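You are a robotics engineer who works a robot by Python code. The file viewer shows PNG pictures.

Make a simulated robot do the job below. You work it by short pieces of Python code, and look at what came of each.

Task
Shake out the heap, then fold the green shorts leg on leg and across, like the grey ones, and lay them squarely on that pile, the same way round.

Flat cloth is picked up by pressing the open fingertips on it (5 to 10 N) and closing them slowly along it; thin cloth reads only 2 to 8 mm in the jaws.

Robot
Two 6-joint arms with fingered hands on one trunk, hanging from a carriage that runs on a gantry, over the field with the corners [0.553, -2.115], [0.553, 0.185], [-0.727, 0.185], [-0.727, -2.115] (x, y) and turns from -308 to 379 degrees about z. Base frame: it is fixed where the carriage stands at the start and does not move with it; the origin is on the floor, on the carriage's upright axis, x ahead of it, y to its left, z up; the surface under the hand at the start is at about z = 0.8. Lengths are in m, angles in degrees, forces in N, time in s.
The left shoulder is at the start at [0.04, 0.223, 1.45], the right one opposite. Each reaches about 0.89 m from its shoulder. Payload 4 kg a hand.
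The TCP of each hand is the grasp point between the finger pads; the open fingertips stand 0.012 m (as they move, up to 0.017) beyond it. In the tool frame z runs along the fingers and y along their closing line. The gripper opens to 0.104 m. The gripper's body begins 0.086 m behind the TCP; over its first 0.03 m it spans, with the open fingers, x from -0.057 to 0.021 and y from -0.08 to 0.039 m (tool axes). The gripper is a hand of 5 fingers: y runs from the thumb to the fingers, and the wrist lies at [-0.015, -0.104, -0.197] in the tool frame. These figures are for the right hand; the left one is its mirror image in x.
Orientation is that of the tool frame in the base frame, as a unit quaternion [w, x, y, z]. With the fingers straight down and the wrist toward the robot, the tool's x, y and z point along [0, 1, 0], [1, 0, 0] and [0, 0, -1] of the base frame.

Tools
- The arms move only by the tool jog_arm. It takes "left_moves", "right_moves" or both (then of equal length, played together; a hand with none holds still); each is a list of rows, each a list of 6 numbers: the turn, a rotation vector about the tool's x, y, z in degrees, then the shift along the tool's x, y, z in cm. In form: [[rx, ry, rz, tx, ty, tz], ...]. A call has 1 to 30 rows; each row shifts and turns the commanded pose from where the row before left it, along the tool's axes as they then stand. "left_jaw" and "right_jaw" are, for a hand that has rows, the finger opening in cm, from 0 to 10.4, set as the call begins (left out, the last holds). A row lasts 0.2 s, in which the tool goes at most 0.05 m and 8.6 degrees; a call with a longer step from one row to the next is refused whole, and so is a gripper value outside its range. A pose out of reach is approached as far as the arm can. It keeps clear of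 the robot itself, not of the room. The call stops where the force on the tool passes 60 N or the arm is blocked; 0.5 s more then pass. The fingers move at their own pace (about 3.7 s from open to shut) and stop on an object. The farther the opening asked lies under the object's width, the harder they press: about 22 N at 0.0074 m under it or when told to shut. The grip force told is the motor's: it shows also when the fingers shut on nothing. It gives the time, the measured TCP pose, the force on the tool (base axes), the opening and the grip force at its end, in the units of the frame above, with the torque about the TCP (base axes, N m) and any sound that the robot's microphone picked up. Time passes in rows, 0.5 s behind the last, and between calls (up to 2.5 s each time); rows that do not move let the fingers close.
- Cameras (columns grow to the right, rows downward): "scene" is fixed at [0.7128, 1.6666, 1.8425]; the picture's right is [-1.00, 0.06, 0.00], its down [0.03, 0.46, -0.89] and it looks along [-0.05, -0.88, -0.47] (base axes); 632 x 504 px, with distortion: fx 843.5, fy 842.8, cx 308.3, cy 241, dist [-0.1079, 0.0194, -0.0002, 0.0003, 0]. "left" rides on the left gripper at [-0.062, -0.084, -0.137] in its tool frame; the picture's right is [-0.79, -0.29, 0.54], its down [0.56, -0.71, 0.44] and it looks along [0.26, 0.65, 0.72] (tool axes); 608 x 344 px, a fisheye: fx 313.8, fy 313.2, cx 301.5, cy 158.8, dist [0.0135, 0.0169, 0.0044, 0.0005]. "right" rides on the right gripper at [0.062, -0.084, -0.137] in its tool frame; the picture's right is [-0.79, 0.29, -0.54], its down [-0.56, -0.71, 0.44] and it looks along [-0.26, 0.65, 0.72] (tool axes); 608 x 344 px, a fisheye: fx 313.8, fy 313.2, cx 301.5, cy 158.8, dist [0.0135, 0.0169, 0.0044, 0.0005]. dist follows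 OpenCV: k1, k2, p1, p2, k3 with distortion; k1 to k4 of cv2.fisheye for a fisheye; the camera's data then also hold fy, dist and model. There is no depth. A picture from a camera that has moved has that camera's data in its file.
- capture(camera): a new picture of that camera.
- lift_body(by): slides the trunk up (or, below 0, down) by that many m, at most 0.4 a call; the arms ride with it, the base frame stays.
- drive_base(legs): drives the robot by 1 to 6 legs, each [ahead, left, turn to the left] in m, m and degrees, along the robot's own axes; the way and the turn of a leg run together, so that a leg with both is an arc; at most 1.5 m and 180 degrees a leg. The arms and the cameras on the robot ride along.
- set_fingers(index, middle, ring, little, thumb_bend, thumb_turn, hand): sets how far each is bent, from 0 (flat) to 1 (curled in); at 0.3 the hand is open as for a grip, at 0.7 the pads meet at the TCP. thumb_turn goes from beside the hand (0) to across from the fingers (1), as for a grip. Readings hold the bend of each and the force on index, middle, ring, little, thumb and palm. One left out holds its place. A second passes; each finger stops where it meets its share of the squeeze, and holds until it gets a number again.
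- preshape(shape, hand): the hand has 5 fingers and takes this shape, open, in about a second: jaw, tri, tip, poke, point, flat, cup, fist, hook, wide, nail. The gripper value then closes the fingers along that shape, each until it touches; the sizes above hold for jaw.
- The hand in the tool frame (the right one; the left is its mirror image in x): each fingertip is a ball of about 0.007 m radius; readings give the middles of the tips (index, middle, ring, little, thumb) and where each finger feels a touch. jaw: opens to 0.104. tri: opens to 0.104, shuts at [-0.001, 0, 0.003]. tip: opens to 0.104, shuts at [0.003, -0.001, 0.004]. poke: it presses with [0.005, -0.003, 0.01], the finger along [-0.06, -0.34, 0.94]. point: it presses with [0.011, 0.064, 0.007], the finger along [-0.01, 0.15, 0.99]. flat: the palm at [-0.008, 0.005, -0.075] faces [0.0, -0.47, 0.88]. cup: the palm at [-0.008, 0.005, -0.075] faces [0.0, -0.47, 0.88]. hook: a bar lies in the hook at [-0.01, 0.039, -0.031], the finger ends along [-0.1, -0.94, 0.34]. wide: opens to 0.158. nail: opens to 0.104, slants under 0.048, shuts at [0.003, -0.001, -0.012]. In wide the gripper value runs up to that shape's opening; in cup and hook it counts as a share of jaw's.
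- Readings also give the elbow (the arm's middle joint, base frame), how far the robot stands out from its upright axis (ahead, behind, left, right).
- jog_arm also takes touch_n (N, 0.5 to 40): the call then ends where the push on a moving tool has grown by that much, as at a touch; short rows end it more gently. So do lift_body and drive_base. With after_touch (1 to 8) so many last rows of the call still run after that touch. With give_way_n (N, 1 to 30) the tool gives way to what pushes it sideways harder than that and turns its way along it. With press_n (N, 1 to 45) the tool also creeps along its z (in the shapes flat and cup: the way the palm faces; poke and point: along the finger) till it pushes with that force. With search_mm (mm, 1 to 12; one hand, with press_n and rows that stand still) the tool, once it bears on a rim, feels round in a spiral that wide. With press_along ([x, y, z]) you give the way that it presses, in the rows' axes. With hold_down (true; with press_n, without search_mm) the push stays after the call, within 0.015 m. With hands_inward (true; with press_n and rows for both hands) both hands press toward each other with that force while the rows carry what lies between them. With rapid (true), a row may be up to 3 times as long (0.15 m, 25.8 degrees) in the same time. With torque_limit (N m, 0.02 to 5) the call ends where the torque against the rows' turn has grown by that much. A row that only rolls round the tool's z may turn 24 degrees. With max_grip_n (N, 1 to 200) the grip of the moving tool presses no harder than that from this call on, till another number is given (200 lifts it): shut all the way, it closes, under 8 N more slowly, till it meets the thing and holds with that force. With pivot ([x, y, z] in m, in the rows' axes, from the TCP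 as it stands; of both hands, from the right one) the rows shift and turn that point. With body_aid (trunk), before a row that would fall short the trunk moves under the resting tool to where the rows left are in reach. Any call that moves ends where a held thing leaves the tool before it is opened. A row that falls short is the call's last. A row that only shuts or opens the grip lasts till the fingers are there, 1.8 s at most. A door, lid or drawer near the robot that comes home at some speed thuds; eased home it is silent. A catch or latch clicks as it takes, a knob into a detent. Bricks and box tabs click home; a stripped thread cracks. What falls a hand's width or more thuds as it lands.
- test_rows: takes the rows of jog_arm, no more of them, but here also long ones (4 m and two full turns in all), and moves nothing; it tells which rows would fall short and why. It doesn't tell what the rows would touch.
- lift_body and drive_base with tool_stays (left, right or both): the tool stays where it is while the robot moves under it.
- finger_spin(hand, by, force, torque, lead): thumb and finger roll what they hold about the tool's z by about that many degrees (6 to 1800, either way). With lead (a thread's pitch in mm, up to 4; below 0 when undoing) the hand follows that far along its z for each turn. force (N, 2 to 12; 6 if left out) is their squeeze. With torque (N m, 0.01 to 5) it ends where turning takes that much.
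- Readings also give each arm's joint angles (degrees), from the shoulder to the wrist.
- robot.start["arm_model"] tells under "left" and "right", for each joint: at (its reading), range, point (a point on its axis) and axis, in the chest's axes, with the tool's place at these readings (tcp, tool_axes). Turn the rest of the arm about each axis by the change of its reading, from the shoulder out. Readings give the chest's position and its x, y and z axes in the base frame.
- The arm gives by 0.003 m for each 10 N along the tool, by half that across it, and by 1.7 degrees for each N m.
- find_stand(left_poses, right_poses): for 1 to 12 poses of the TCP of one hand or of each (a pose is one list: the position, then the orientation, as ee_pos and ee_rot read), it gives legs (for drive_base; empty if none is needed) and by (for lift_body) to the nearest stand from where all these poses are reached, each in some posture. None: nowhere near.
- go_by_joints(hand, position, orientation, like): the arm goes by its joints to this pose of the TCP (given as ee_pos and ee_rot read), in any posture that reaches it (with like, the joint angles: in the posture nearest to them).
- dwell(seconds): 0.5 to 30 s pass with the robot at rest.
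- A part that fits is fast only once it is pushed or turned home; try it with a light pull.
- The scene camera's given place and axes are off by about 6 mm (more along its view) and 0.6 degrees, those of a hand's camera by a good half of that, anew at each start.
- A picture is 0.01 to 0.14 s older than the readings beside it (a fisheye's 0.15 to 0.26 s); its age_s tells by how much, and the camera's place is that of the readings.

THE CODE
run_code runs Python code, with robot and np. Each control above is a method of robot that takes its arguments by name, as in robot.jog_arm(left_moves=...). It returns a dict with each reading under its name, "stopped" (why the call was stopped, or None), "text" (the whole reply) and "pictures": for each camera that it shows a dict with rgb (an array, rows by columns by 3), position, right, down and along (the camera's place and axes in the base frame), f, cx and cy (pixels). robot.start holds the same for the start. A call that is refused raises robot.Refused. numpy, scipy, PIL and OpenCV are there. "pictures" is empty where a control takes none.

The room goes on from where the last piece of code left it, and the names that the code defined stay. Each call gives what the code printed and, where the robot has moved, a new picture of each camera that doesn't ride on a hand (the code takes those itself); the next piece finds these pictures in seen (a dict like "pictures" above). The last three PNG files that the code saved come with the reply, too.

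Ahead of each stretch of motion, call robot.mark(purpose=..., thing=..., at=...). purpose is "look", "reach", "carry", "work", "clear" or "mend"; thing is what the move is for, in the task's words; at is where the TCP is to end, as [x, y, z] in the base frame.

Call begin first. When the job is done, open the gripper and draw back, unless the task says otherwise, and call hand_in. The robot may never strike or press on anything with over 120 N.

Request:
begin()

```text
The code runs in /workdir/runs/start0.
time: 0.0
left_ee_pos: [0.5922, 0.4245, 1.0283]
left_ee_rot: [-0.001, 0.707, 0.707, -0.001]
left_force: [0.0, 0.0, 0.0]
left_wrist_torque: [0.0, 0.0, 0.0]
left_opening: 0.1037
left_finger_force: 0.0
left_shape: jaw
left_bend: [0.3, 0.3, 0.3, 0.3, 0.3, 0.98]
left_finger forces: [0.1, 0.0, 0.0, 0.0, 0.0, 0.0]
left_fingertips: [[-0.0115, 0.0579, 0.0027], [0.0107, 0.0592, 0.0046], [0.0314, 0.0582, 0.0004], [0.0554, 0.0547, -0.0181], [0.0003, -0.0595, 0.0019]]
left_joint angles: [21.9, 22.4, 0.0, 84.3, 23.0, -69.7, -2.3]
left_elbow: [0.187, 0.354, 1.166]
right_ee_pos: [0.3441, -0.4138, 1.0185]
right_ee_rot: [0.0, 0.707, 0.707, 0.0]
right_force: [0.0, 0.0, 0.0]
right_wrist_torque: [0.0, 0.0, 0.0]
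right_opening: 0.1037
right_finger_force: 0.0
right_shape: jaw
right_bend: [0.3, 0.3, 0.3, 0.3, 0.3, 0.98]
right_finger forces: [0.0, 0.1, 0.1, 0.0, 0.0, 0.0]
right_fingertips: [[0.011, 0.0577, 0.003], [-0.0104, 0.0595, 0.004], [-0.0311, 0.0593, -0.0003], [-0.0551, 0.0552, -0.0179], [0.0, -0.059, 0.0019]]
right_joint angles: [-44.0, 64.7, 0.0, 125.9, 12.7, -40.5, 54.7]
right_elbow: [-0.04, -0.534, 1.323]
trunk travel left (down, up): [-0.623, 0.177]
robot x, y, heading: [0.0007, 0.0004, -0.2]
stands out: [0.67, 0.11, 0.49, 0.62]
chest position: [-0.0, -0.0, 1.45]
chest axes: [[1.0, 0.0, 0.0], [0.0, 1.0, 0.0], [0.0, 0.0, 1.0]]
at 0 s; pictures: scene
```

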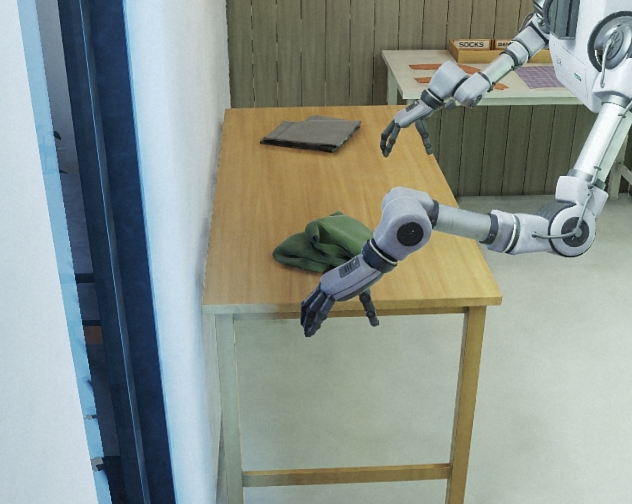

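```python
import numpy as np, cv2
from PIL import Image
print(robot.start.keys())
print({k:v for k,v in robot.start.items() if k not in ('pictures','text')})
sc=robot.start['pictures']['scene']
print({k:v for k,v in sc.items() if k!='rgb'})
Image.fromarray(sc['rgb']).crop((180,80,520,330)).resize((1360,1000),Image.LANCZOS).save('s.png')
for c in ('left','right'):
    r=robot.capture(camera=c)
    p=r['pictures'][c]
    print({k:v for k,v in p.items() if k!='rgb'})
    Image.fromarray(p['rgb']).resize((1216,688),Image.LANCZOS).save(c+'.png')
```

```text
dict_keys(['stopped', 'text', 'time', 'left_ee_pos', 'left_ee_rot', 'left_force', 'left_wrist_torque', 'left_opening', 'left_finger_force', 'left_shape', 'left_bend', 'left_finger forces', 'left_fingertips', 'left_joint angles', 'left_elbow', 'right_ee_pos', 'right_ee_rot', 'right_force', 'right_wrist_torque', 'right_opening', 'right_finger_force', 'right_shape', 'right_bend', 'right_finger forces', 'right_fingertips', 'right_joint angles', 'right_elbow', 'trunk travel left (down, up)', 'robot x, y, heading', 'stands out', 'chest position', 'chest axes', 'pictures', 'arm_model'])
{'stopped': None, 'time': 0.0, 'left_ee_pos': [0.5922, 0.4245, 1.0283], 'left_ee_rot': [-0.001, 0.707, 0.707, -0.001], 'left_force': [0.0, 0.0, 0.0], 'left_wrist_torque': [0.0, 0.0, 0.0], 'left_opening': 0.1037, 'left_finger_force': 0.0, 'left_shape': 'jaw', 'left_bend': [0.3, 0.3, 0.3, 0.3, 0.3, 0.98], 'left_finger forces': [0.1, 0.0, 0.0, 0.0, 0.0, 0.0], 'left_fingertips': [[-0.0115, 0.0579, 0.0027], [0.0107, 0.0592, 0.0046], [0.0314, 0.0582, 0.0004], [0.0554, 0.0547, -0.0181], [0.0003, -0.0595, 0.0019]], 'left_joint angles': [21.9, 22.4, 0.0, 84.3, 23.0, -69.7, -2.3], 'left_elbow': [0.187, 0.354, 1.166], 'right_ee_pos': [0.3441, -0.4138, 1.0185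], 'right_ee_rot': [0.0, 0.707, 0.707, 0.0], 'right_force': [0.0, 0.0, 0.0], 'right_wrist_torque': [0.0, 0.0, 0.0], 'right_opening': 0.1037, 'right_finger_force': 0.0, 'right_shape': 'jaw', 'right_bend': [0.3, 0.3, 0.3, 0.3, 0.3, 0.98], 'right_finger forces': [0.0, 0.1, 0.1, 0.0, 0.0, 0.0], 'right_fingertips': [[0.011, 0.0577, 0.003], [-0.0104, 0.0595, 0.004], [-0.0311, 0.0593, -0.0003], [-0.0551, 0.0552, -0.0179], [0.0, -0.059, 0.0019]], 'right_joint angles': [-44.0, 64.7, 0.0, 125.9, 12.7, -40.5, 54.7], 'right_elbow': [-0.04, -0.534, 1.323], 'trunk travel left (down, up)': [-0.623, 0.177], 'robot x, y, heading': [0.0007, 0.0004, -0.2], 'stands out': [0.67, 0.11, 0.49, 0.62], 'chest position': [-0.0, -0.0, 1.45], 'chest axes': [[1.0, 0.0, 0.0], [0.0, 1.0, 0.0], [0.0, 0.0, 1.0]], 'arm_model': {'left': {'at': [21.86, 22.35, 0.0, 84.32, 23.04, -69.69, -2.32], 'range': [[-66.0, 170.0], [-23.0, 147.0], [0.0, 0.0], [2.0, 144.0], [-164.0, 164.0], [-115.0, 115.0], [-172.0, 172.0]], 'point': [[0.04, 0.1524, 0.0], [0.04, 0.223, 0.0], [0.0755, 0.2623, -0.0886], [0.1866, 0.3539, -0.2841], [0.2888, 0.369, -0.2828], [0.488, 0.4394, -0.2243], [0.521, 0.4395, -0.2683]], 'axis': [[0.0, -1.0, 0.0], [0.9281, 0.0, 0.3724], [0.0, 0.0, 0.0], [0.1416, -0.9249, -0.3529], [-0.9576, -0.0376, -0.2856], [0.0321, -0.9992, 0.0239], [-0.6009, -0.0002, 0.7993]], 'slides': [False, False, False, False, False, False, False], 'tcp': [0.5922, 0.4245, -0.4217], 'tool_axes': [[0.0002, 1.0, 0.0004], [1.0, -0.0002, -0.0011], [-0.0011, 0.0004, -1.0]]}, 'right': {'at': [-43.97, 64.65, 0.0, 125.88, 12.66, -40.49, 54.68], 'range': [[-66.0, 170.0], [-23.0, 147.0], [0.0, 0.0], [2.0, 144.0], [-164.0, 164.0], [-115.0, 115.0], [-172.0, 172.0]], 'point': [[0.04, -0.1523, 0.0], [0.04, -0.223, 0.0], [0.0093, -0.3163, -0.0318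], [-0.0405, -0.534, -0.127], [0.0398, -0.5038, -0.1847], [0.2397, -0.4287, -0.2342], [0.2728, -0.4287, -0.2781]], 'axis': [[0.0, -1.0, 0.0], [-0.7198, 0.0, 0.6942], [0.0, 0.0, 0.0], [0.6274, -0.4281, 0.6505], [0.7574, 0.5296, -0.3819], [0.6518, -0.5782, 0.4908], [0.6014, -0.0002, -0.799]], 'slides': [False, False, False, False, False, False, False], 'tcp': [0.344, -0.4138, -0.4315], 'tool_axes': [[0.0002, 1.0, -0.0001], [1.0, -0.0002, -0.0005], [-0.0005, -0.0001, -1.0]]}}}
{'position': array([0.7128, 1.6666, 1.8425]), 'right': array([-0.9983,  0.058 ,  0.    ]), 'down': array([ 0.027 ,  0.4642, -0.8853]), 'along': array([-0.0513, -0.8838, -0.465 ]), 'f': 843.5, 'cx': 308.3, 'cy': 241.0, 'fy': 842.8, 'dist': array([-0.1079,  0.0194, -0.0002,  0.0003,  0.    ]), 'model': 'radial', 'age_s': 0.122}
{'position': array([0.5081, 0.3636, 1.1649]), 'right': array([-0.2879, -0.789 , -0.5429]), 'down': array([-0.7063,  0.5578, -0.4359]), 'along': array([ 0.6467,  0.2579, -0.7178]), 'f': 313.8, 'cx': 301.5, 'cy': 158.8, 'fy': 313.2, 'dist': array([0.0135, 0.0169, 0.0044, 0.0005]), 'model': 'fisheye', 'age_s': 0.182}
{'position': array([ 0.2595, -0.3526,  1.1554]), 'right': array([ 0.2889, -0.7883,  0.5433]), 'down': array([-0.7051, -0.5591, -0.4363]), 'along': array([ 0.6477, -0.2569, -0.7173]), 'f': 313.8, 'cx': 301.5, 'cy': 158.8, 'fy': 313.2, 'dist': array([0.0135, 0.0169, 0.0044, 0.0005]), 'model': 'fisheye', 'age_s': 0.233}
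at 0 s; pictures: s.png, left.png, right.png
```

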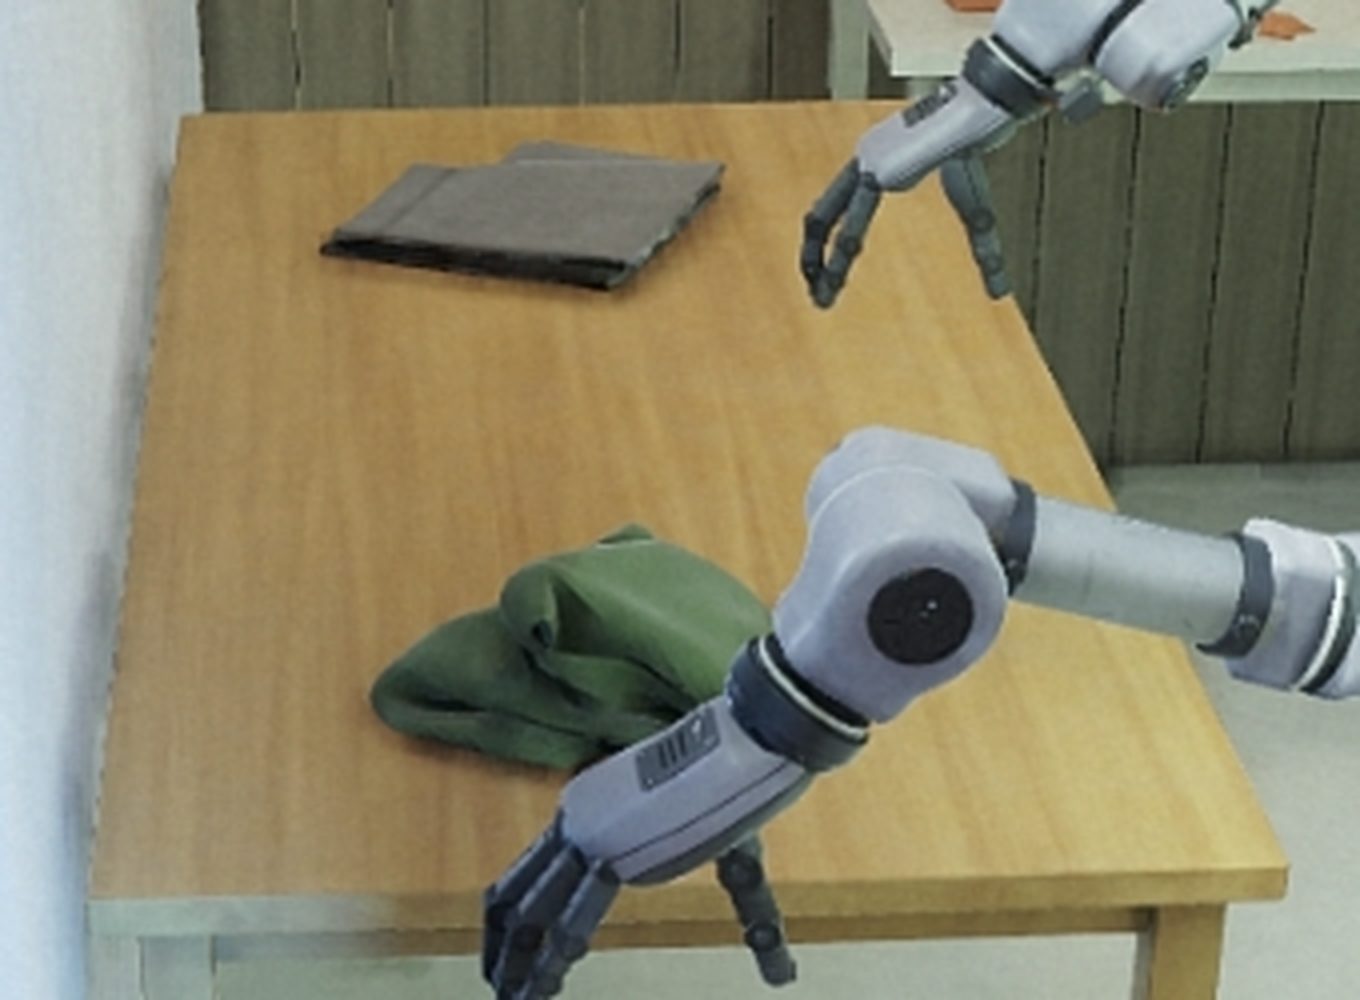

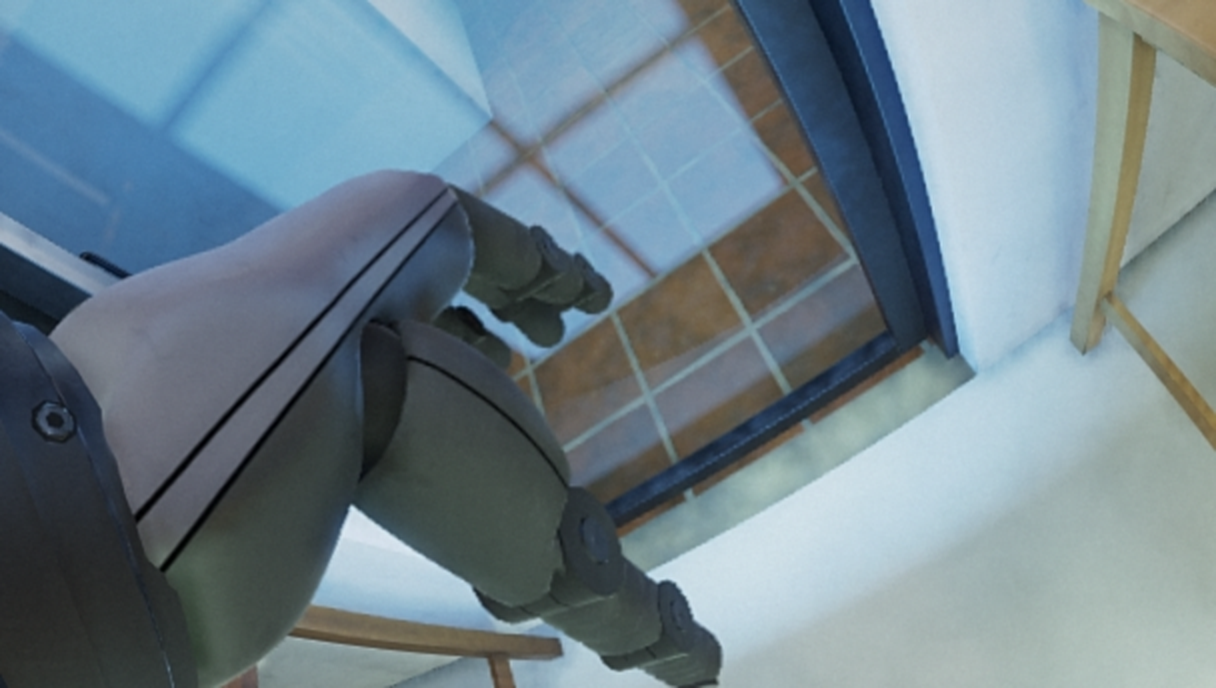

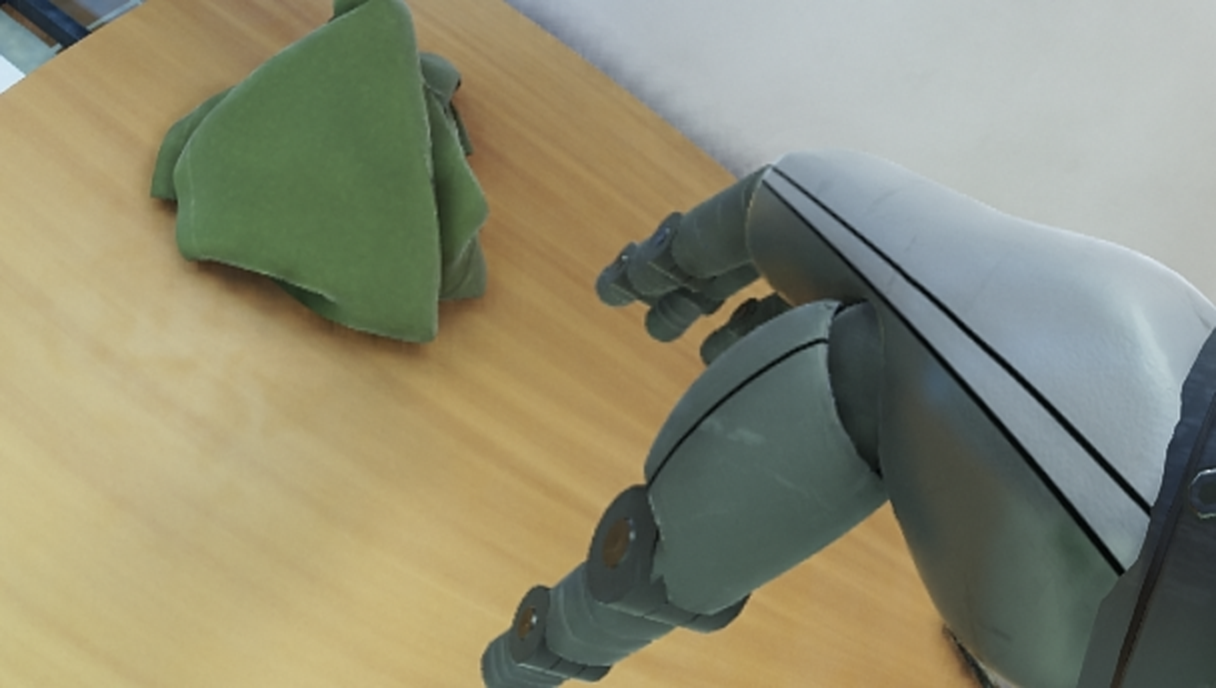

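```python
from scipy.spatial.transform import Rotation as Rot, Slerp
from PIL import ImageDraw
def camR(p):
    return np.array([p['right'],p['down'],p['along']],float)
def K(p): return np.array([[p['f'],0,p['cx']],[0,p.get('fy',p['f']),p['cy']],[0,0,1.]])
def project(p,X):
    X=np.atleast_2d(np.array(X,float))
    c=(X-np.array(p['position']))@camR(p).T
    d=np.array(p['dist'],float)
    if p['model']=='fisheye':
        r=np.hypot(c[:,0],c[:,1]); th=np.arctan2(r,c[:,2])
        thd=th*(1+d[0]*th**2+d[1]*th**4+d[2]*th**6+d[3]*th**8)
        s=thd/np.maximum(r,1e-9)
        u=c[:,0]*s; v=c[:,1]*s
        u=np.where(th>1.45,1e3,u)
    else:
        x=c[:,0]/c[:,2]; y=c[:,1]/c[:,2]; r2=x*x+y*y
        k=1+d[0]*r2+d[1]*r2**2+d[4]*r2**3
        u=x*k+2*d[2]*x*y+d[3]*(r2+2*x*x); v=y*k+d[2]*(r2+2*y*y)+2*d[3]*x*y
    return np.stack([u*p['f']+p['cx'],v*p['fy']+p['cy']],1)
def ray(p,uv):
    uv=np.array(uv,float).reshape(-1,1,2)
    d=np.array(p['dist'],float)
    if p['model']=='fisheye':
        n=cv2.fisheye.undistortPoints(uv,K(p),d.reshape(4,1))
    else:
        n=cv2.undistortPoints(uv,K(p),d)
    n=n.reshape(-1,2); r=np.c_[n,np.ones(len(n))]@camR(p)
    return r/np.linalg.norm(r,axis=1,keepdims=True)
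def onz(p,uv,z=0.8):
    r=ray(p,uv); o=np.array(p['position'])
    return o+r*((z-o[2])/r[:,2])[:,None]
def tri(obs):
    A=np.zeros((3,3));b=np.zeros(3)
    for p,uv in obs:
        r=ray(p,uv)[0];M=np.eye(3)-np.outer(r,r);A+=M;b+=M@np.array(p['position'])
    X=np.linalg.solve(A,b)
    return X,[np.round(project(p,X)[0]-uv,1) for p,uv in obs]
def top(p,xr=(0.15,1.0),yr=(-1.35,0.2),z=0.8,ppm=900,name=None,grid=0.1):
    # picture: up = +x, left = +y
    W=int((yr[1]-yr[0])*ppm);H=int((xr[1]-xr[0])*ppm)
    yy=yr[1]-np.arange(W)/ppm; xx=xr[1]-np.arange(H)/ppm
    Y,X=np.meshgrid(yy,xx)
    uv=project(p,np.c_[X.ravel(),Y.ravel(),np.full(X.size,z)]).astype(np.float32)
    im=cv2.remap(np.ascontiguousarray(p['rgb']),uv[:,0].reshape(H,W),uv[:,1].reshape(H,W),cv2.INTER_CUBIC)
    I=Image.fromarray(im)
    if grid:
        d=ImageDraw.Draw(I,'RGBA')
        for x in np.arange(np.ceil(xr[0]/grid)*grid,xr[1],grid):
            r=(xr[1]-x)*ppm; d.line([(0,r),(W,r)],fill=(255,255,255,70)); d.text((2,r),'%.2f'%x,fill=(255,0,0,255))
        for y in np.arange(np.ceil(yr[0]/grid)*grid,yr[1],grid):
            c=(yr[1]-y)*ppm; d.line([(c,0),(c,H)],fill=(255,255,255,70)); d.text((c+2,2),'%.2f'%y,fill=(255,0,0,255))
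    if name: I.save(name)
    return I
print(onz(sc,[(203,305),(502,297),(225,109),(405,105)]))
print(onz(sc,[(261,142),(335,152),(361,121),(312,116),(283,122)],0.81))
pr0=p
top(sc,name='a.png'); top(pr0,name='b.png')
```

```text
[[ 0.86100727 -0.00901953  0.8       ]
 [ 0.15569748 -0.00270119  0.8       ]
 [ 0.85171969 -1.41295717  0.8       ]
 [ 0.15977976 -1.42086735  0.8       ]]
[[ 0.71740772 -1.02805183  0.81      ]
 [ 0.47429833 -0.9217368   0.81      ]
 [ 0.35400712 -1.21905645  0.81      ]
 [ 0.52792561 -1.28337311  0.81      ]
 [ 0.63650078 -1.22439351  0.81      ]]
at 0 s; pictures: a.png, b.png
```

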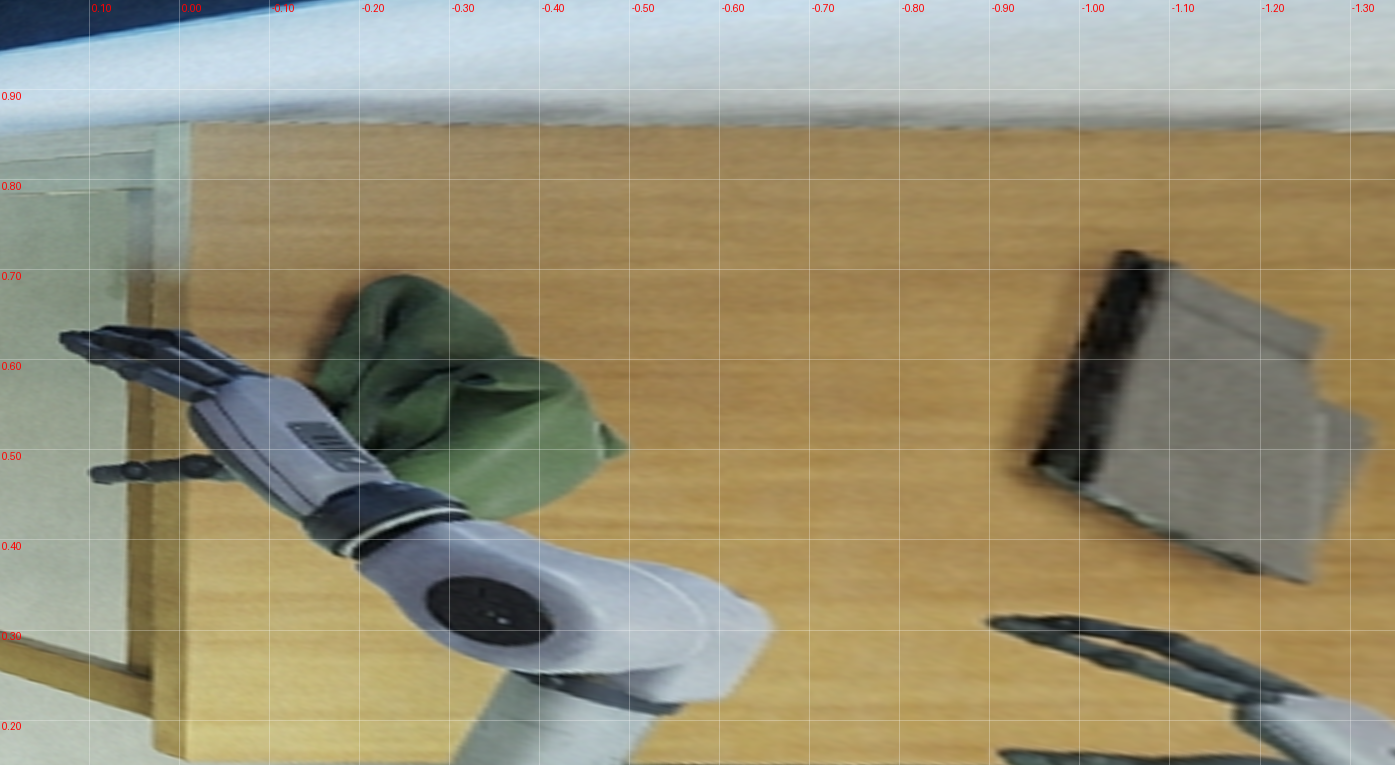

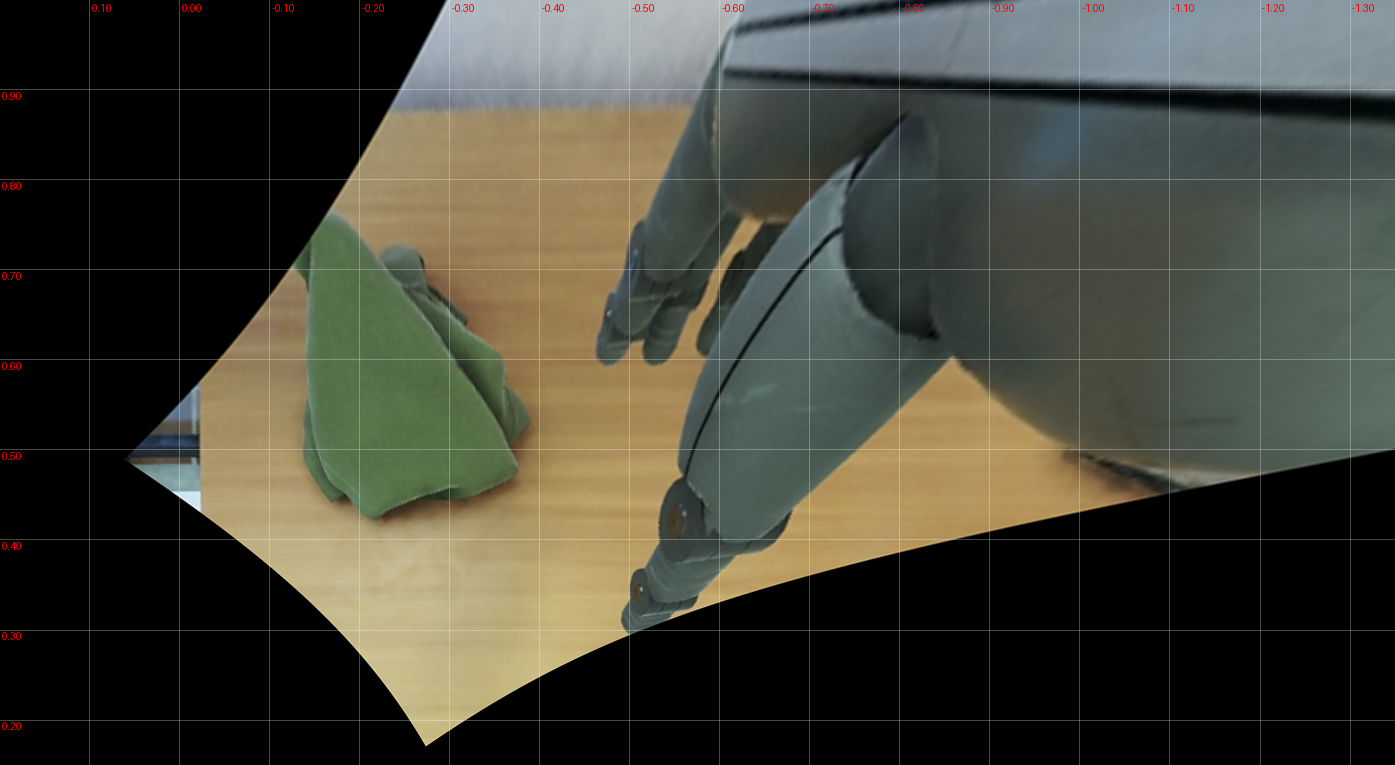

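```python
def cap(c,n=1):
    ps=[robot.capture(camera=c)['pictures'][c] for _ in range(n)]
    p=dict(ps[-1]); p['rgb']=np.mean([q['rgb'].astype(float) for q in ps],0).round().astype(np.uint8)
    return p
def crop(p,box,s,name,gam=1.0):
    a=p['rgb']
    if gam!=1.0: a=(255*(a/255.)**gam).astype(np.uint8)
    I=Image.fromarray(a).crop(box).resize((int((box[2]-box[0])*s),int((box[3]-box[1])*s)),Image.BICUBIC)
    I.save(name); return I
sc0=cap('scene',8); pr0=cap('right',6)
crop(sc0,(250,100,375,165),10,'a.png',0.7)
crop(sc0,(262,200,392,285),10,'b.png',0.7)
crop(pr0,(60,0,270,190),6,'c.png',0.8)
```

```text
at 0 s; pictures: a.png, b.png, c.png
```

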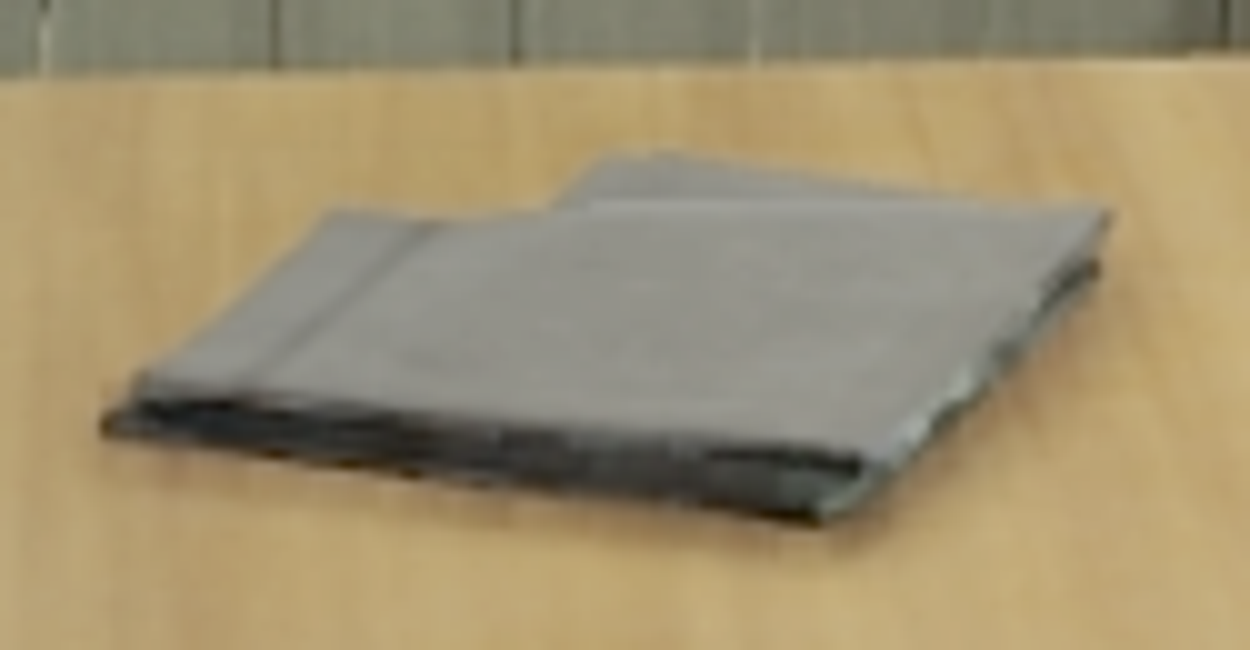

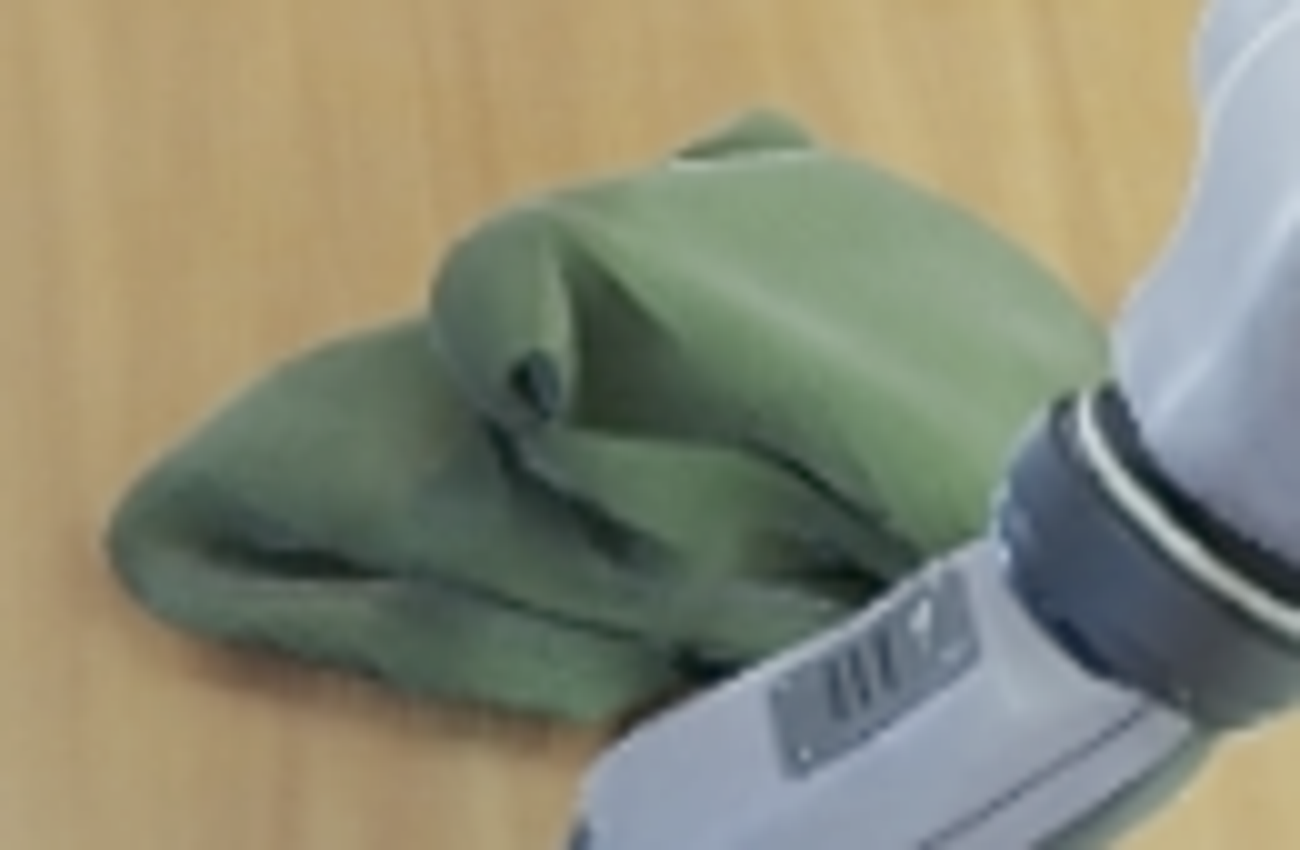

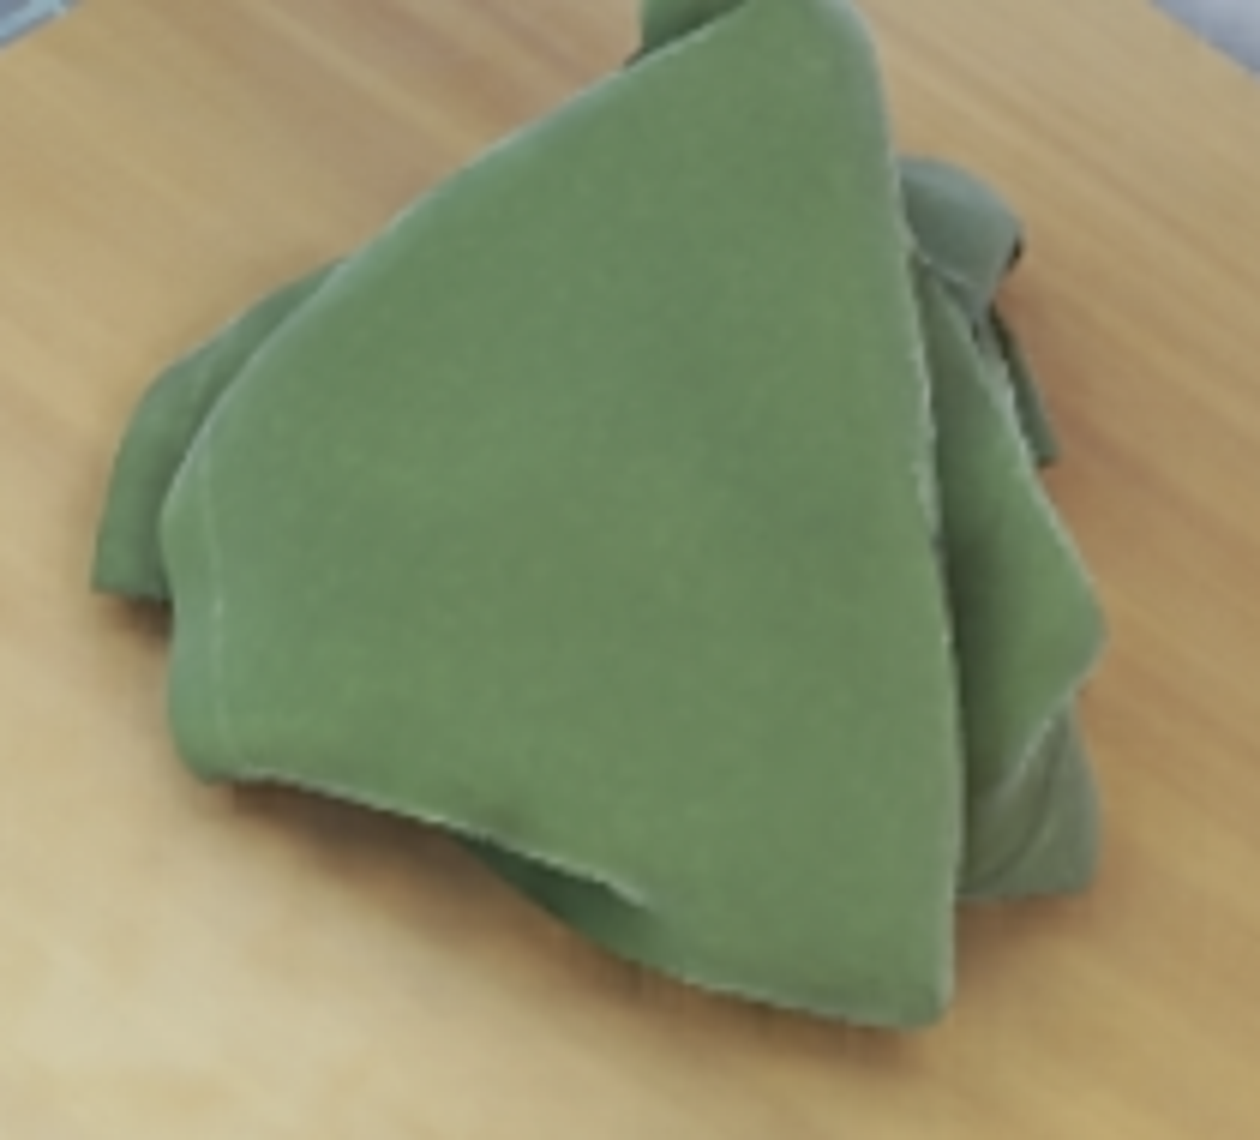

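```python
from scipy.optimize import least_squares
AM=robot.start['arm_model']
S=dict(robot.start)
def upd(r):
    for k,v in r.items():
        if k not in('pictures',): S[k]=v
    return r
def q2R(q): return Rot.from_quat([q[1],q[2],q[3],q[0]])
def R2q(R): q=R.as_quat(); return [q[3],q[0],q[1],q[2]]
def pose(h): return np.array(S[h+'_ee_pos'],float), q2R(S[h+'_ee_rot'])
RD=Rot.from_matrix(np.array([[0,1,0],[1,0,0],[0,0,-1.]]).T)
def ori(yaw=0,pitch=0,roll=0):
    # yaw about base z; pitch>0 tips the fingers forward (along tool y), roll about the forward axis
    return Rot.from_euler('z',yaw,degrees=True)*Rot.from_euler('x',roll,degrees=True)*Rot.from_euler('y',-pitch,degrees=True)*RD
def fk(h,q,pts=False):
    m=AM[h]; R=np.eye(3); t=np.zeros(3); P=[]
    for i in range(7):
        a=np.array(m['axis'][i]); pt=np.array(m['point'][i])
        P.append(R@pt+t)
        if np.linalg.norm(a)<.5: continue
        Ri=Rot.from_rotvec(a/np.linalg.norm(a)*np.radians(q[i]-m['at'][i])).as_matrix()
        t=t+R@(pt-Ri@pt); R=R@Ri
    T=R@np.array(m['tcp'])+t; A=R@np.array(m['tool_axes']).T
    return (T,A,P) if pts else (T,A)
def ik(h,pos,R,chest=None,q0=None,head=0):
    if chest is None: chest=np.array(S['chest position'])
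    Rz=Rot.from_euler('z',-head,degrees=True)
    pos=Rz.apply(np.array(pos)-np.array(chest)); Rm=(Rz*R).as_matrix()
    if q0 is None: q0=S[h+'_joint angles']
    idx=[0,1,3,4,5,6]; rg=np.array(AM[h]['range'])[idx]
    def f(x):
        q=np.zeros(7); q[idx]=x; T,A=fk(h,q)
        return np.r_[(T-pos)*1000,Rot.from_matrix(A@Rm.T).as_rotvec()*200]
    s=least_squares(f,np.clip(np.array(q0,float)[idx],rg[:,0]+.1,rg[:,1]-.1),bounds=(rg[:,0],rg[:,1]))
    q=np.zeros(7); q[idx]=s.x
    return np.round(q,0),round(float(np.linalg.norm(s.fun)),1)
for h in('left','right'):
    print(fk(h,AM[h]['at'])[0])
for cz in (1.45,1.35):
  ch=[0,-0.45,cz]
  print(cz)
  for h,pos,o in [('right',(0.52,-0.39,0.81),(0,0,0)),('right',(0.52,-0.39,0.81),(45,0,0)),('right',(0.52,-0.39,0.81),(90,0,0)),('right',(0.5,-0.5,1.45),(0,0,0)),('right',(0.5,-0.5,1.45),(0,60,0)),('right',(0.5,-0.65,1.35),(0,45,0)),('right',(0.25,-0.65,0.81),(0,0,0)),('right',(0.25,-0.65,0.81),(0,30,0)),('right',(0.72,-0.65,0.81),(0,0,0)),('right',(0.72,-0.65,1.25),(0,30,0))]:
    print(h,pos,o,ik(h,pos,ori(*o),ch,q0=[10,20,0,80,0,-50,0]))
```

```text
[ 0.5922  0.4245 -0.4217]
[ 0.344  -0.4138 -0.4315]
1.45
right (0.52, -0.39, 0.81) (0, 0, 0) (array([  33.,  -23.,    0.,    2., -100.,  -22.,   98.]), 21.1)
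right (0.52, -0.39, 0.81) (45, 0, 0) (array([ 27., -23.,   0.,  36.,   8., -35., -45.]), 12.4)
right (0.52, -0.39, 0.81) (90, 0, 0) (array([ 43., -20.,   0.,  15.,  27., -50., -93.]), 19.6)
right (0.5, -0.5, 1.45) (0, 0, 0) (array([  59.,  -23.,    0.,  106.,   -8., -115.,    4.]), 123.2)
right (0.5, -0.5, 1.45) (0, 60, 0) (array([ 29., -23.,   0., 144.,  15., -83., -20.]), 115.7)
right (0.5, -0.65, 1.35) (0, 45, 0) (array([ 21., -23.,   0., 144.,  -8., -83., -18.]), 18.2)
right (0.25, -0.65, 0.81) (0, 0, 0) (array([-34., -13.,   0., 102.,  -8., -31.,  -5.]), 0.0)
right (0.25, -0.65, 0.81) (0, 30, 0) (array([-40.,  -1.,   0., 103.,  92.,  -0., -93.]), 14.8)
right (0.72, -0.65, 0.81) (0, 0, 0) (array([ 45.,  -5.,   0.,   7., -24., -11.,  24.]), 64.9)
right (0.72, -0.65, 1.25) (0, 30, 0) (array([ 38., -11.,   0.,  91., -11., -61.,  -0.]), 0.0)
1.35
right (0.52, -0.39, 0.81) (0, 0, 0) (array([ 19., -23.,   0.,  61.,  -5., -50.,   0.]), 97.0)
right (0.52, -0.39, 0.81) (45, 0, 0) (array([ 21., -23.,   0.,  64.,  13., -61., -47.]), 43.6)
right (0.52, -0.39, 0.81) (90, 0, 0) (array([ 33., -23.,   0.,  49.,  18., -77., -81.]), 4.6)
right (0.5, -0.5, 1.45) (0, 0, 0) (array([  80.,  -23.,    0.,   86.,  -12., -115.,    8.]), 130.3)
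right (0.5, -0.5, 1.45) (0, 60, 0) (array([  55.,  -23.,    0.,  137.,    5., -101.,  -11.]), 111.7)
right (0.5, -0.65, 1.35) (0, 45, 0) (array([  43.,  -23.,    0.,  142.,  -15., -102.,  -17.]), 14.8)
right (0.25, -0.65, 0.81) (0, 0, 0) (array([-39., -21.,   0., 124.,  -7., -47., -16.]), 0.0)
right (0.25, -0.65, 0.81) (0, 30, 0) (array([-50., -11.,   0., 121.,  49.,  -7., -58.]), 0.0)
right (0.72, -0.65, 0.81) (0, 0, 0) (array([ 54.,  -6.,   0.,   8., -14., -24.,  15.]), 10.8)
right (0.72, -0.65, 1.25) (0, 30, 0) (array([ 48., -11.,   0.,  92., -11., -74.,  -0.]), 0.0)
at 0 s; pictures: none, as the robot has not moved
```

```python
from scipy.interpolate import PchipInterpolator, CubicSpline
CMD={h:pose(h) for h in('left','right')}
def path(h,wps,start=None):
    p0,R0=start if start is not None else CMD[h]
    P=[p0];Rs=[R0]
    for w in wps:
        P.append(np.array(w[0],float)); Rs.append(w[1] if len(w)>1 and w[1] is not None else Rs[-1])
    P=np.array(P)
    d=[max(np.linalg.norm(P[i+1]-P[i])/0.05,np.degrees((Rs[i+1]*Rs[i].inv()).magnitude())/8.6,1e-4) for i in range(len(P)-1)]
    return P,Rs,np.array(d)
def sample(P,Rs,s,u):
    f=PchipInterpolator(s,P) if len(P)>2 else (lambda t:P[0]+np.outer(t/s[-1],P[1]-P[0]))
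    sl=Slerp(s,Rot.concatenate(Rs)); u=np.clip(u,0,s[-1])
    return f(u),sl(u)
def torows(p0,R0,Ps,Rs):
    rows=[]
    for i in range(len(Ps)):
        t=R0.inv().apply(Ps[i]-p0)*100; r=np.degrees((R0.inv()*Rs[i]).as_rotvec())
        rows.append([float(x) for x in np.r_[r,t]]); p0,R0=Ps[i],Rs[i]
    return rows
def ease(n):
    v=np.ones(n)
    if n>=4: v[0]=v[-1]=0.45
    if n>=7: v[1]=v[-2]=0.8
    return np.cumsum(v)/v.sum()
def plan(left=None,right=None,speed=0.8,n=None):
    W={h:w for h,w in(('left',left),('right',right)) if w is not None}
    D={h:path(h,w) for h,w in W.items()}
    if len(W)==2 and len(left)==len(right):
        dd=np.maximum(D['left'][2],D['right'][2]); D={h:(D[h][0],D[h][1],dd) for h in D}
    N=n or max(1,int(np.ceil(max(D[h][2].sum() for h in D)/speed)))
    while True:
        out={};ok=True;end={};tr={}
        for h,(P,Rs,d) in D.items():
            s=np.r_[0,np.cumsum(d)]; Ps,RR=sample(P,Rs,s,ease(N)*s[-1])
            rows=torows(*CMD[h],Ps,RR); a=np.array(rows)
            lim=0.99 if n else min(0.99,speed*1.15)
            if np.linalg.norm(a[:,3:],axis=1).max()>5*lim or np.linalg.norm(a[:,:3],axis=1).max()>8.6*lim: ok=False
            out[h+'_moves']=rows; end[h]=(Ps[-1],RR[N-1]); tr[h]=(Ps,RR)
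        if ok: return out,end,tr
        N+=1
def show(r=None):
    r=r or S
    print('t',S['time'],'stopped',r.get('stopped'),'base',S['robot x, y, heading'],'chest',S['chest position'])
    for h in('left','right'):
        p,R=pose(h); e=(R*RD.inv()).as_euler('ZXY',degrees=True)
        print(' ',h,p,'yaw,pitch,roll',np.round([e[0],-e[2],e[1]],1),'F',S[h+'_force'],'open',S[h+'_opening'],'grip',S[h+'_finger_force'],S[h+'_finger forces'],'q',S[h+'_joint angles'])
def sync():
    for h in CMD: CMD[h]=pose(h)
def go(left=None,right=None,speed=0.8,n=None,hold=0,pre=0,quiet=False,**kw):
    out,end,tr=plan(left,right,speed,n)
    for k in out: out[k]=[[0.]*6]*pre+out[k]+[[0.]*6]*hold
    N=len(next(iter(out.values())))
    for i in range(0,N,30):
        r=upd(robot.jog_arm(**{k:v[i:i+30] for k,v in out.items()},**kw))
        if r['stopped']: break
    for h in end:
        p,R=pose(h); err=np.linalg.norm(p-end[h][0])
        if r['stopped'] or err>0.004 or 'press_n' in kw:
            CMD[h]=(p,R)
            if not quiet: print(h,'off by',np.round(p-end[h][0],4),round(np.degrees((R*end[h][1].inv()).magnitude()),1))
        else: CMD[h]=end[h]
    if not quiet: print(N,'rows'); show(r)
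    return r
def test(left=None,right=None,speed=0.8):
    out,end,tr=plan(left,right,speed)
    print(len(next(iter(out.values()))),'rows',robot.test_rows(**{k:v[:30] for k,v in out.items()})['text'])
w=[((0.43,-0.46,0.95),ori(25,0,0))]
test(right=w)
print(ik('right',(0.52,-0.39,0.81),ori(25)))
```

```text
5 rows every row is in reach
right fingertips at the last pose, as now bent (base frame): [[0.478, -0.425, 0.947], [0.488, -0.444, 0.946], [0.496, -0.463, 0.95], [0.503, -0.487, 0.968], [0.376, -0.485, 0.948]]
(array([ 18.,  18.,   0.,  55.,  47., -47., -51.]), 0.0)
at 0 s; pictures: scene
```

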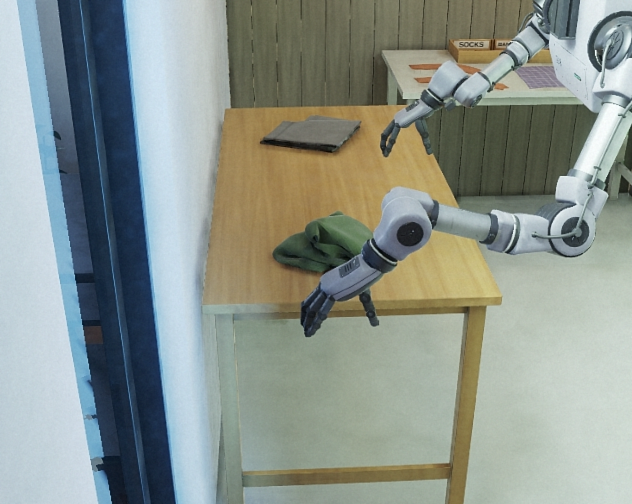

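```python
robot.mark(purpose='reach',thing='green shorts, corner of the heap',at=[0.48,-0.45,0.92])
go(right=[((0.48,-0.45,0.92),ori(25,0,0))],right_jaw=8.0)
pr1=cap('right',6)
crop(pr1,(0,0,400,344),3,'a.png',0.8)
top(pr1,(0.35,0.8),(-0.55,-0.05),ppm=2200,name='b.png',grid=0.05)
```

```text
5 rows
t 1.5 stopped None base [0.0007, 0.0004, -0.2] chest [0.0001, -0.0001, 1.45]
  left [0.5924 0.4242 1.0283] yaw,pitch,roll [-0. -0.  0.] F [0.2, -0.1, 0.2] open 0.1037 grip 0.1 [0.1, 0.1, 0.0, 0.0, 0.0, 0.0] q [21.9, 22.3, 0.0, 84.3, 23.0, -69.7, -2.3]
  right [ 0.4799 -0.4501  0.9197] yaw,pitch,roll [25.  -0.2  0.1] F [-0.1, 0.5, -0.2] open 0.0788 grip 0.0 [0.0, 0.0, 0.0, 0.0, 0.1, 0.0] q [3.7, 34.1, 0.0, 84.6, 53.6, -57.4, -33.9]
at 2 s; pictures: scene, a.png, b.png
```

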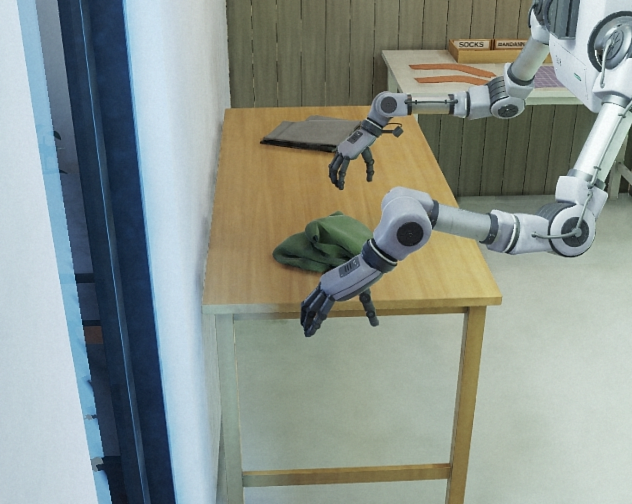

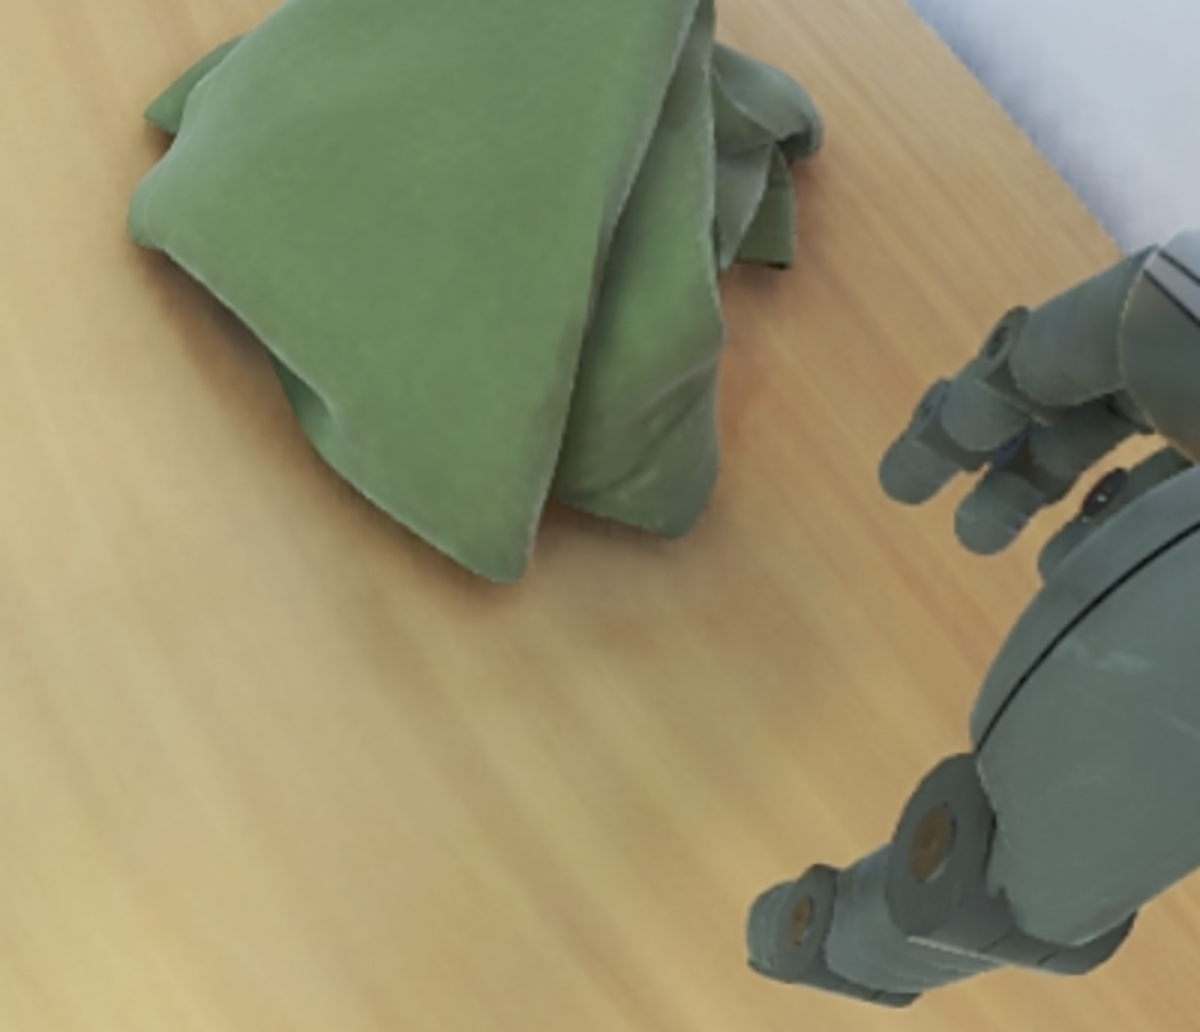

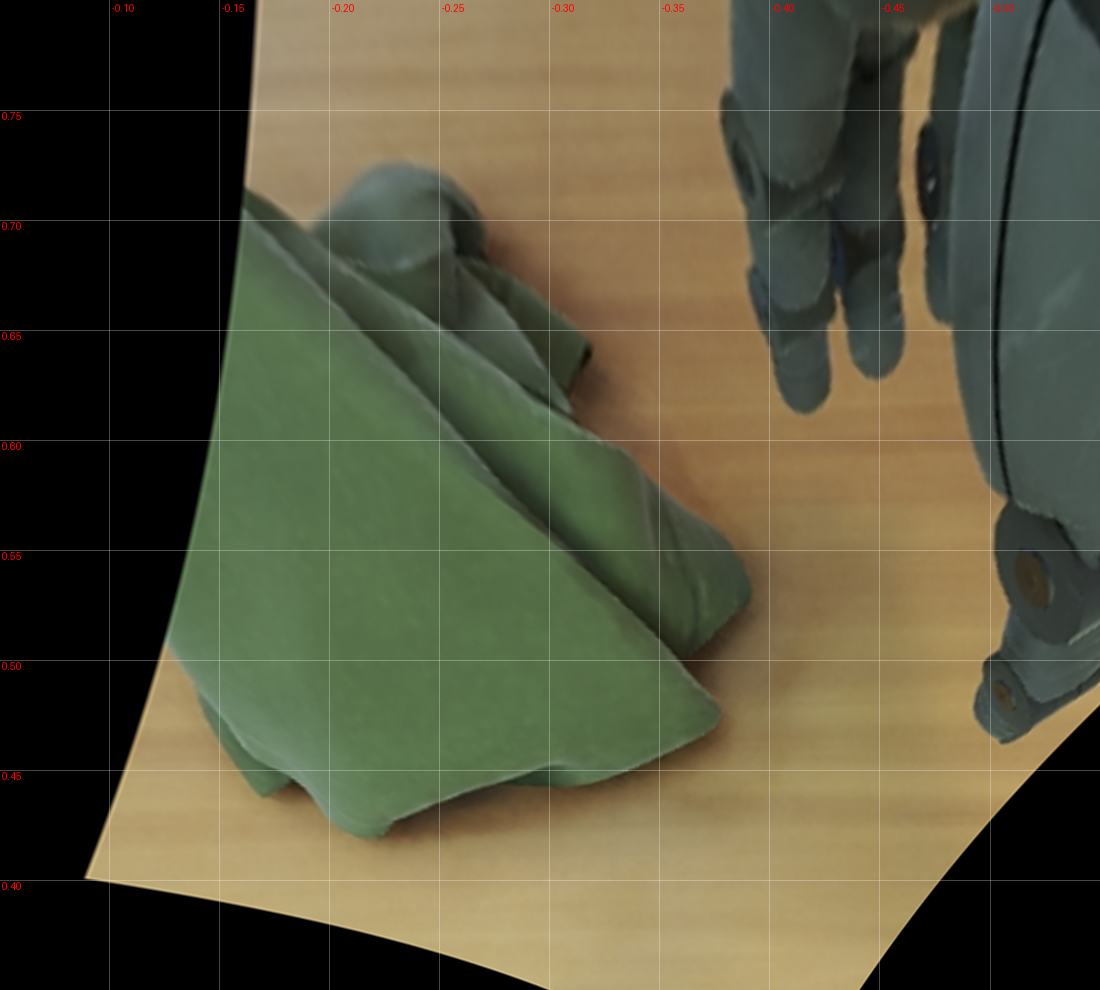

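```python
def enh(p,box,s,name,lo=1,hi=99.5):
    a=p['rgb'][box[1]:box[3],box[0]:box[2]].astype(float)
    g=a.mean(2); m=(a[...,1]>a[...,0]*1.02)
    l,h=np.percentile(g[m] if m.sum()>50 else g,[lo,hi])
    a=np.clip((a-l*0.8)/(h*1.1-l*0.8),0,1)**0.8*255
    I=Image.fromarray(a.astype(np.uint8)).resize((int(a.shape[1]*s),int(a.shape[0]*s)),Image.BICUBIC); I.save(name); return I
pr1=cap('right',16)
enh(pr1,(150,80,270,200),9,'a.png')
enh(pr1,(205,0,295,105),10,'b.png')
enh(pr1,(30,0,200,200),6,'c.png')
```

```text
at 2 s; pictures: a.png, b.png, c.png
```

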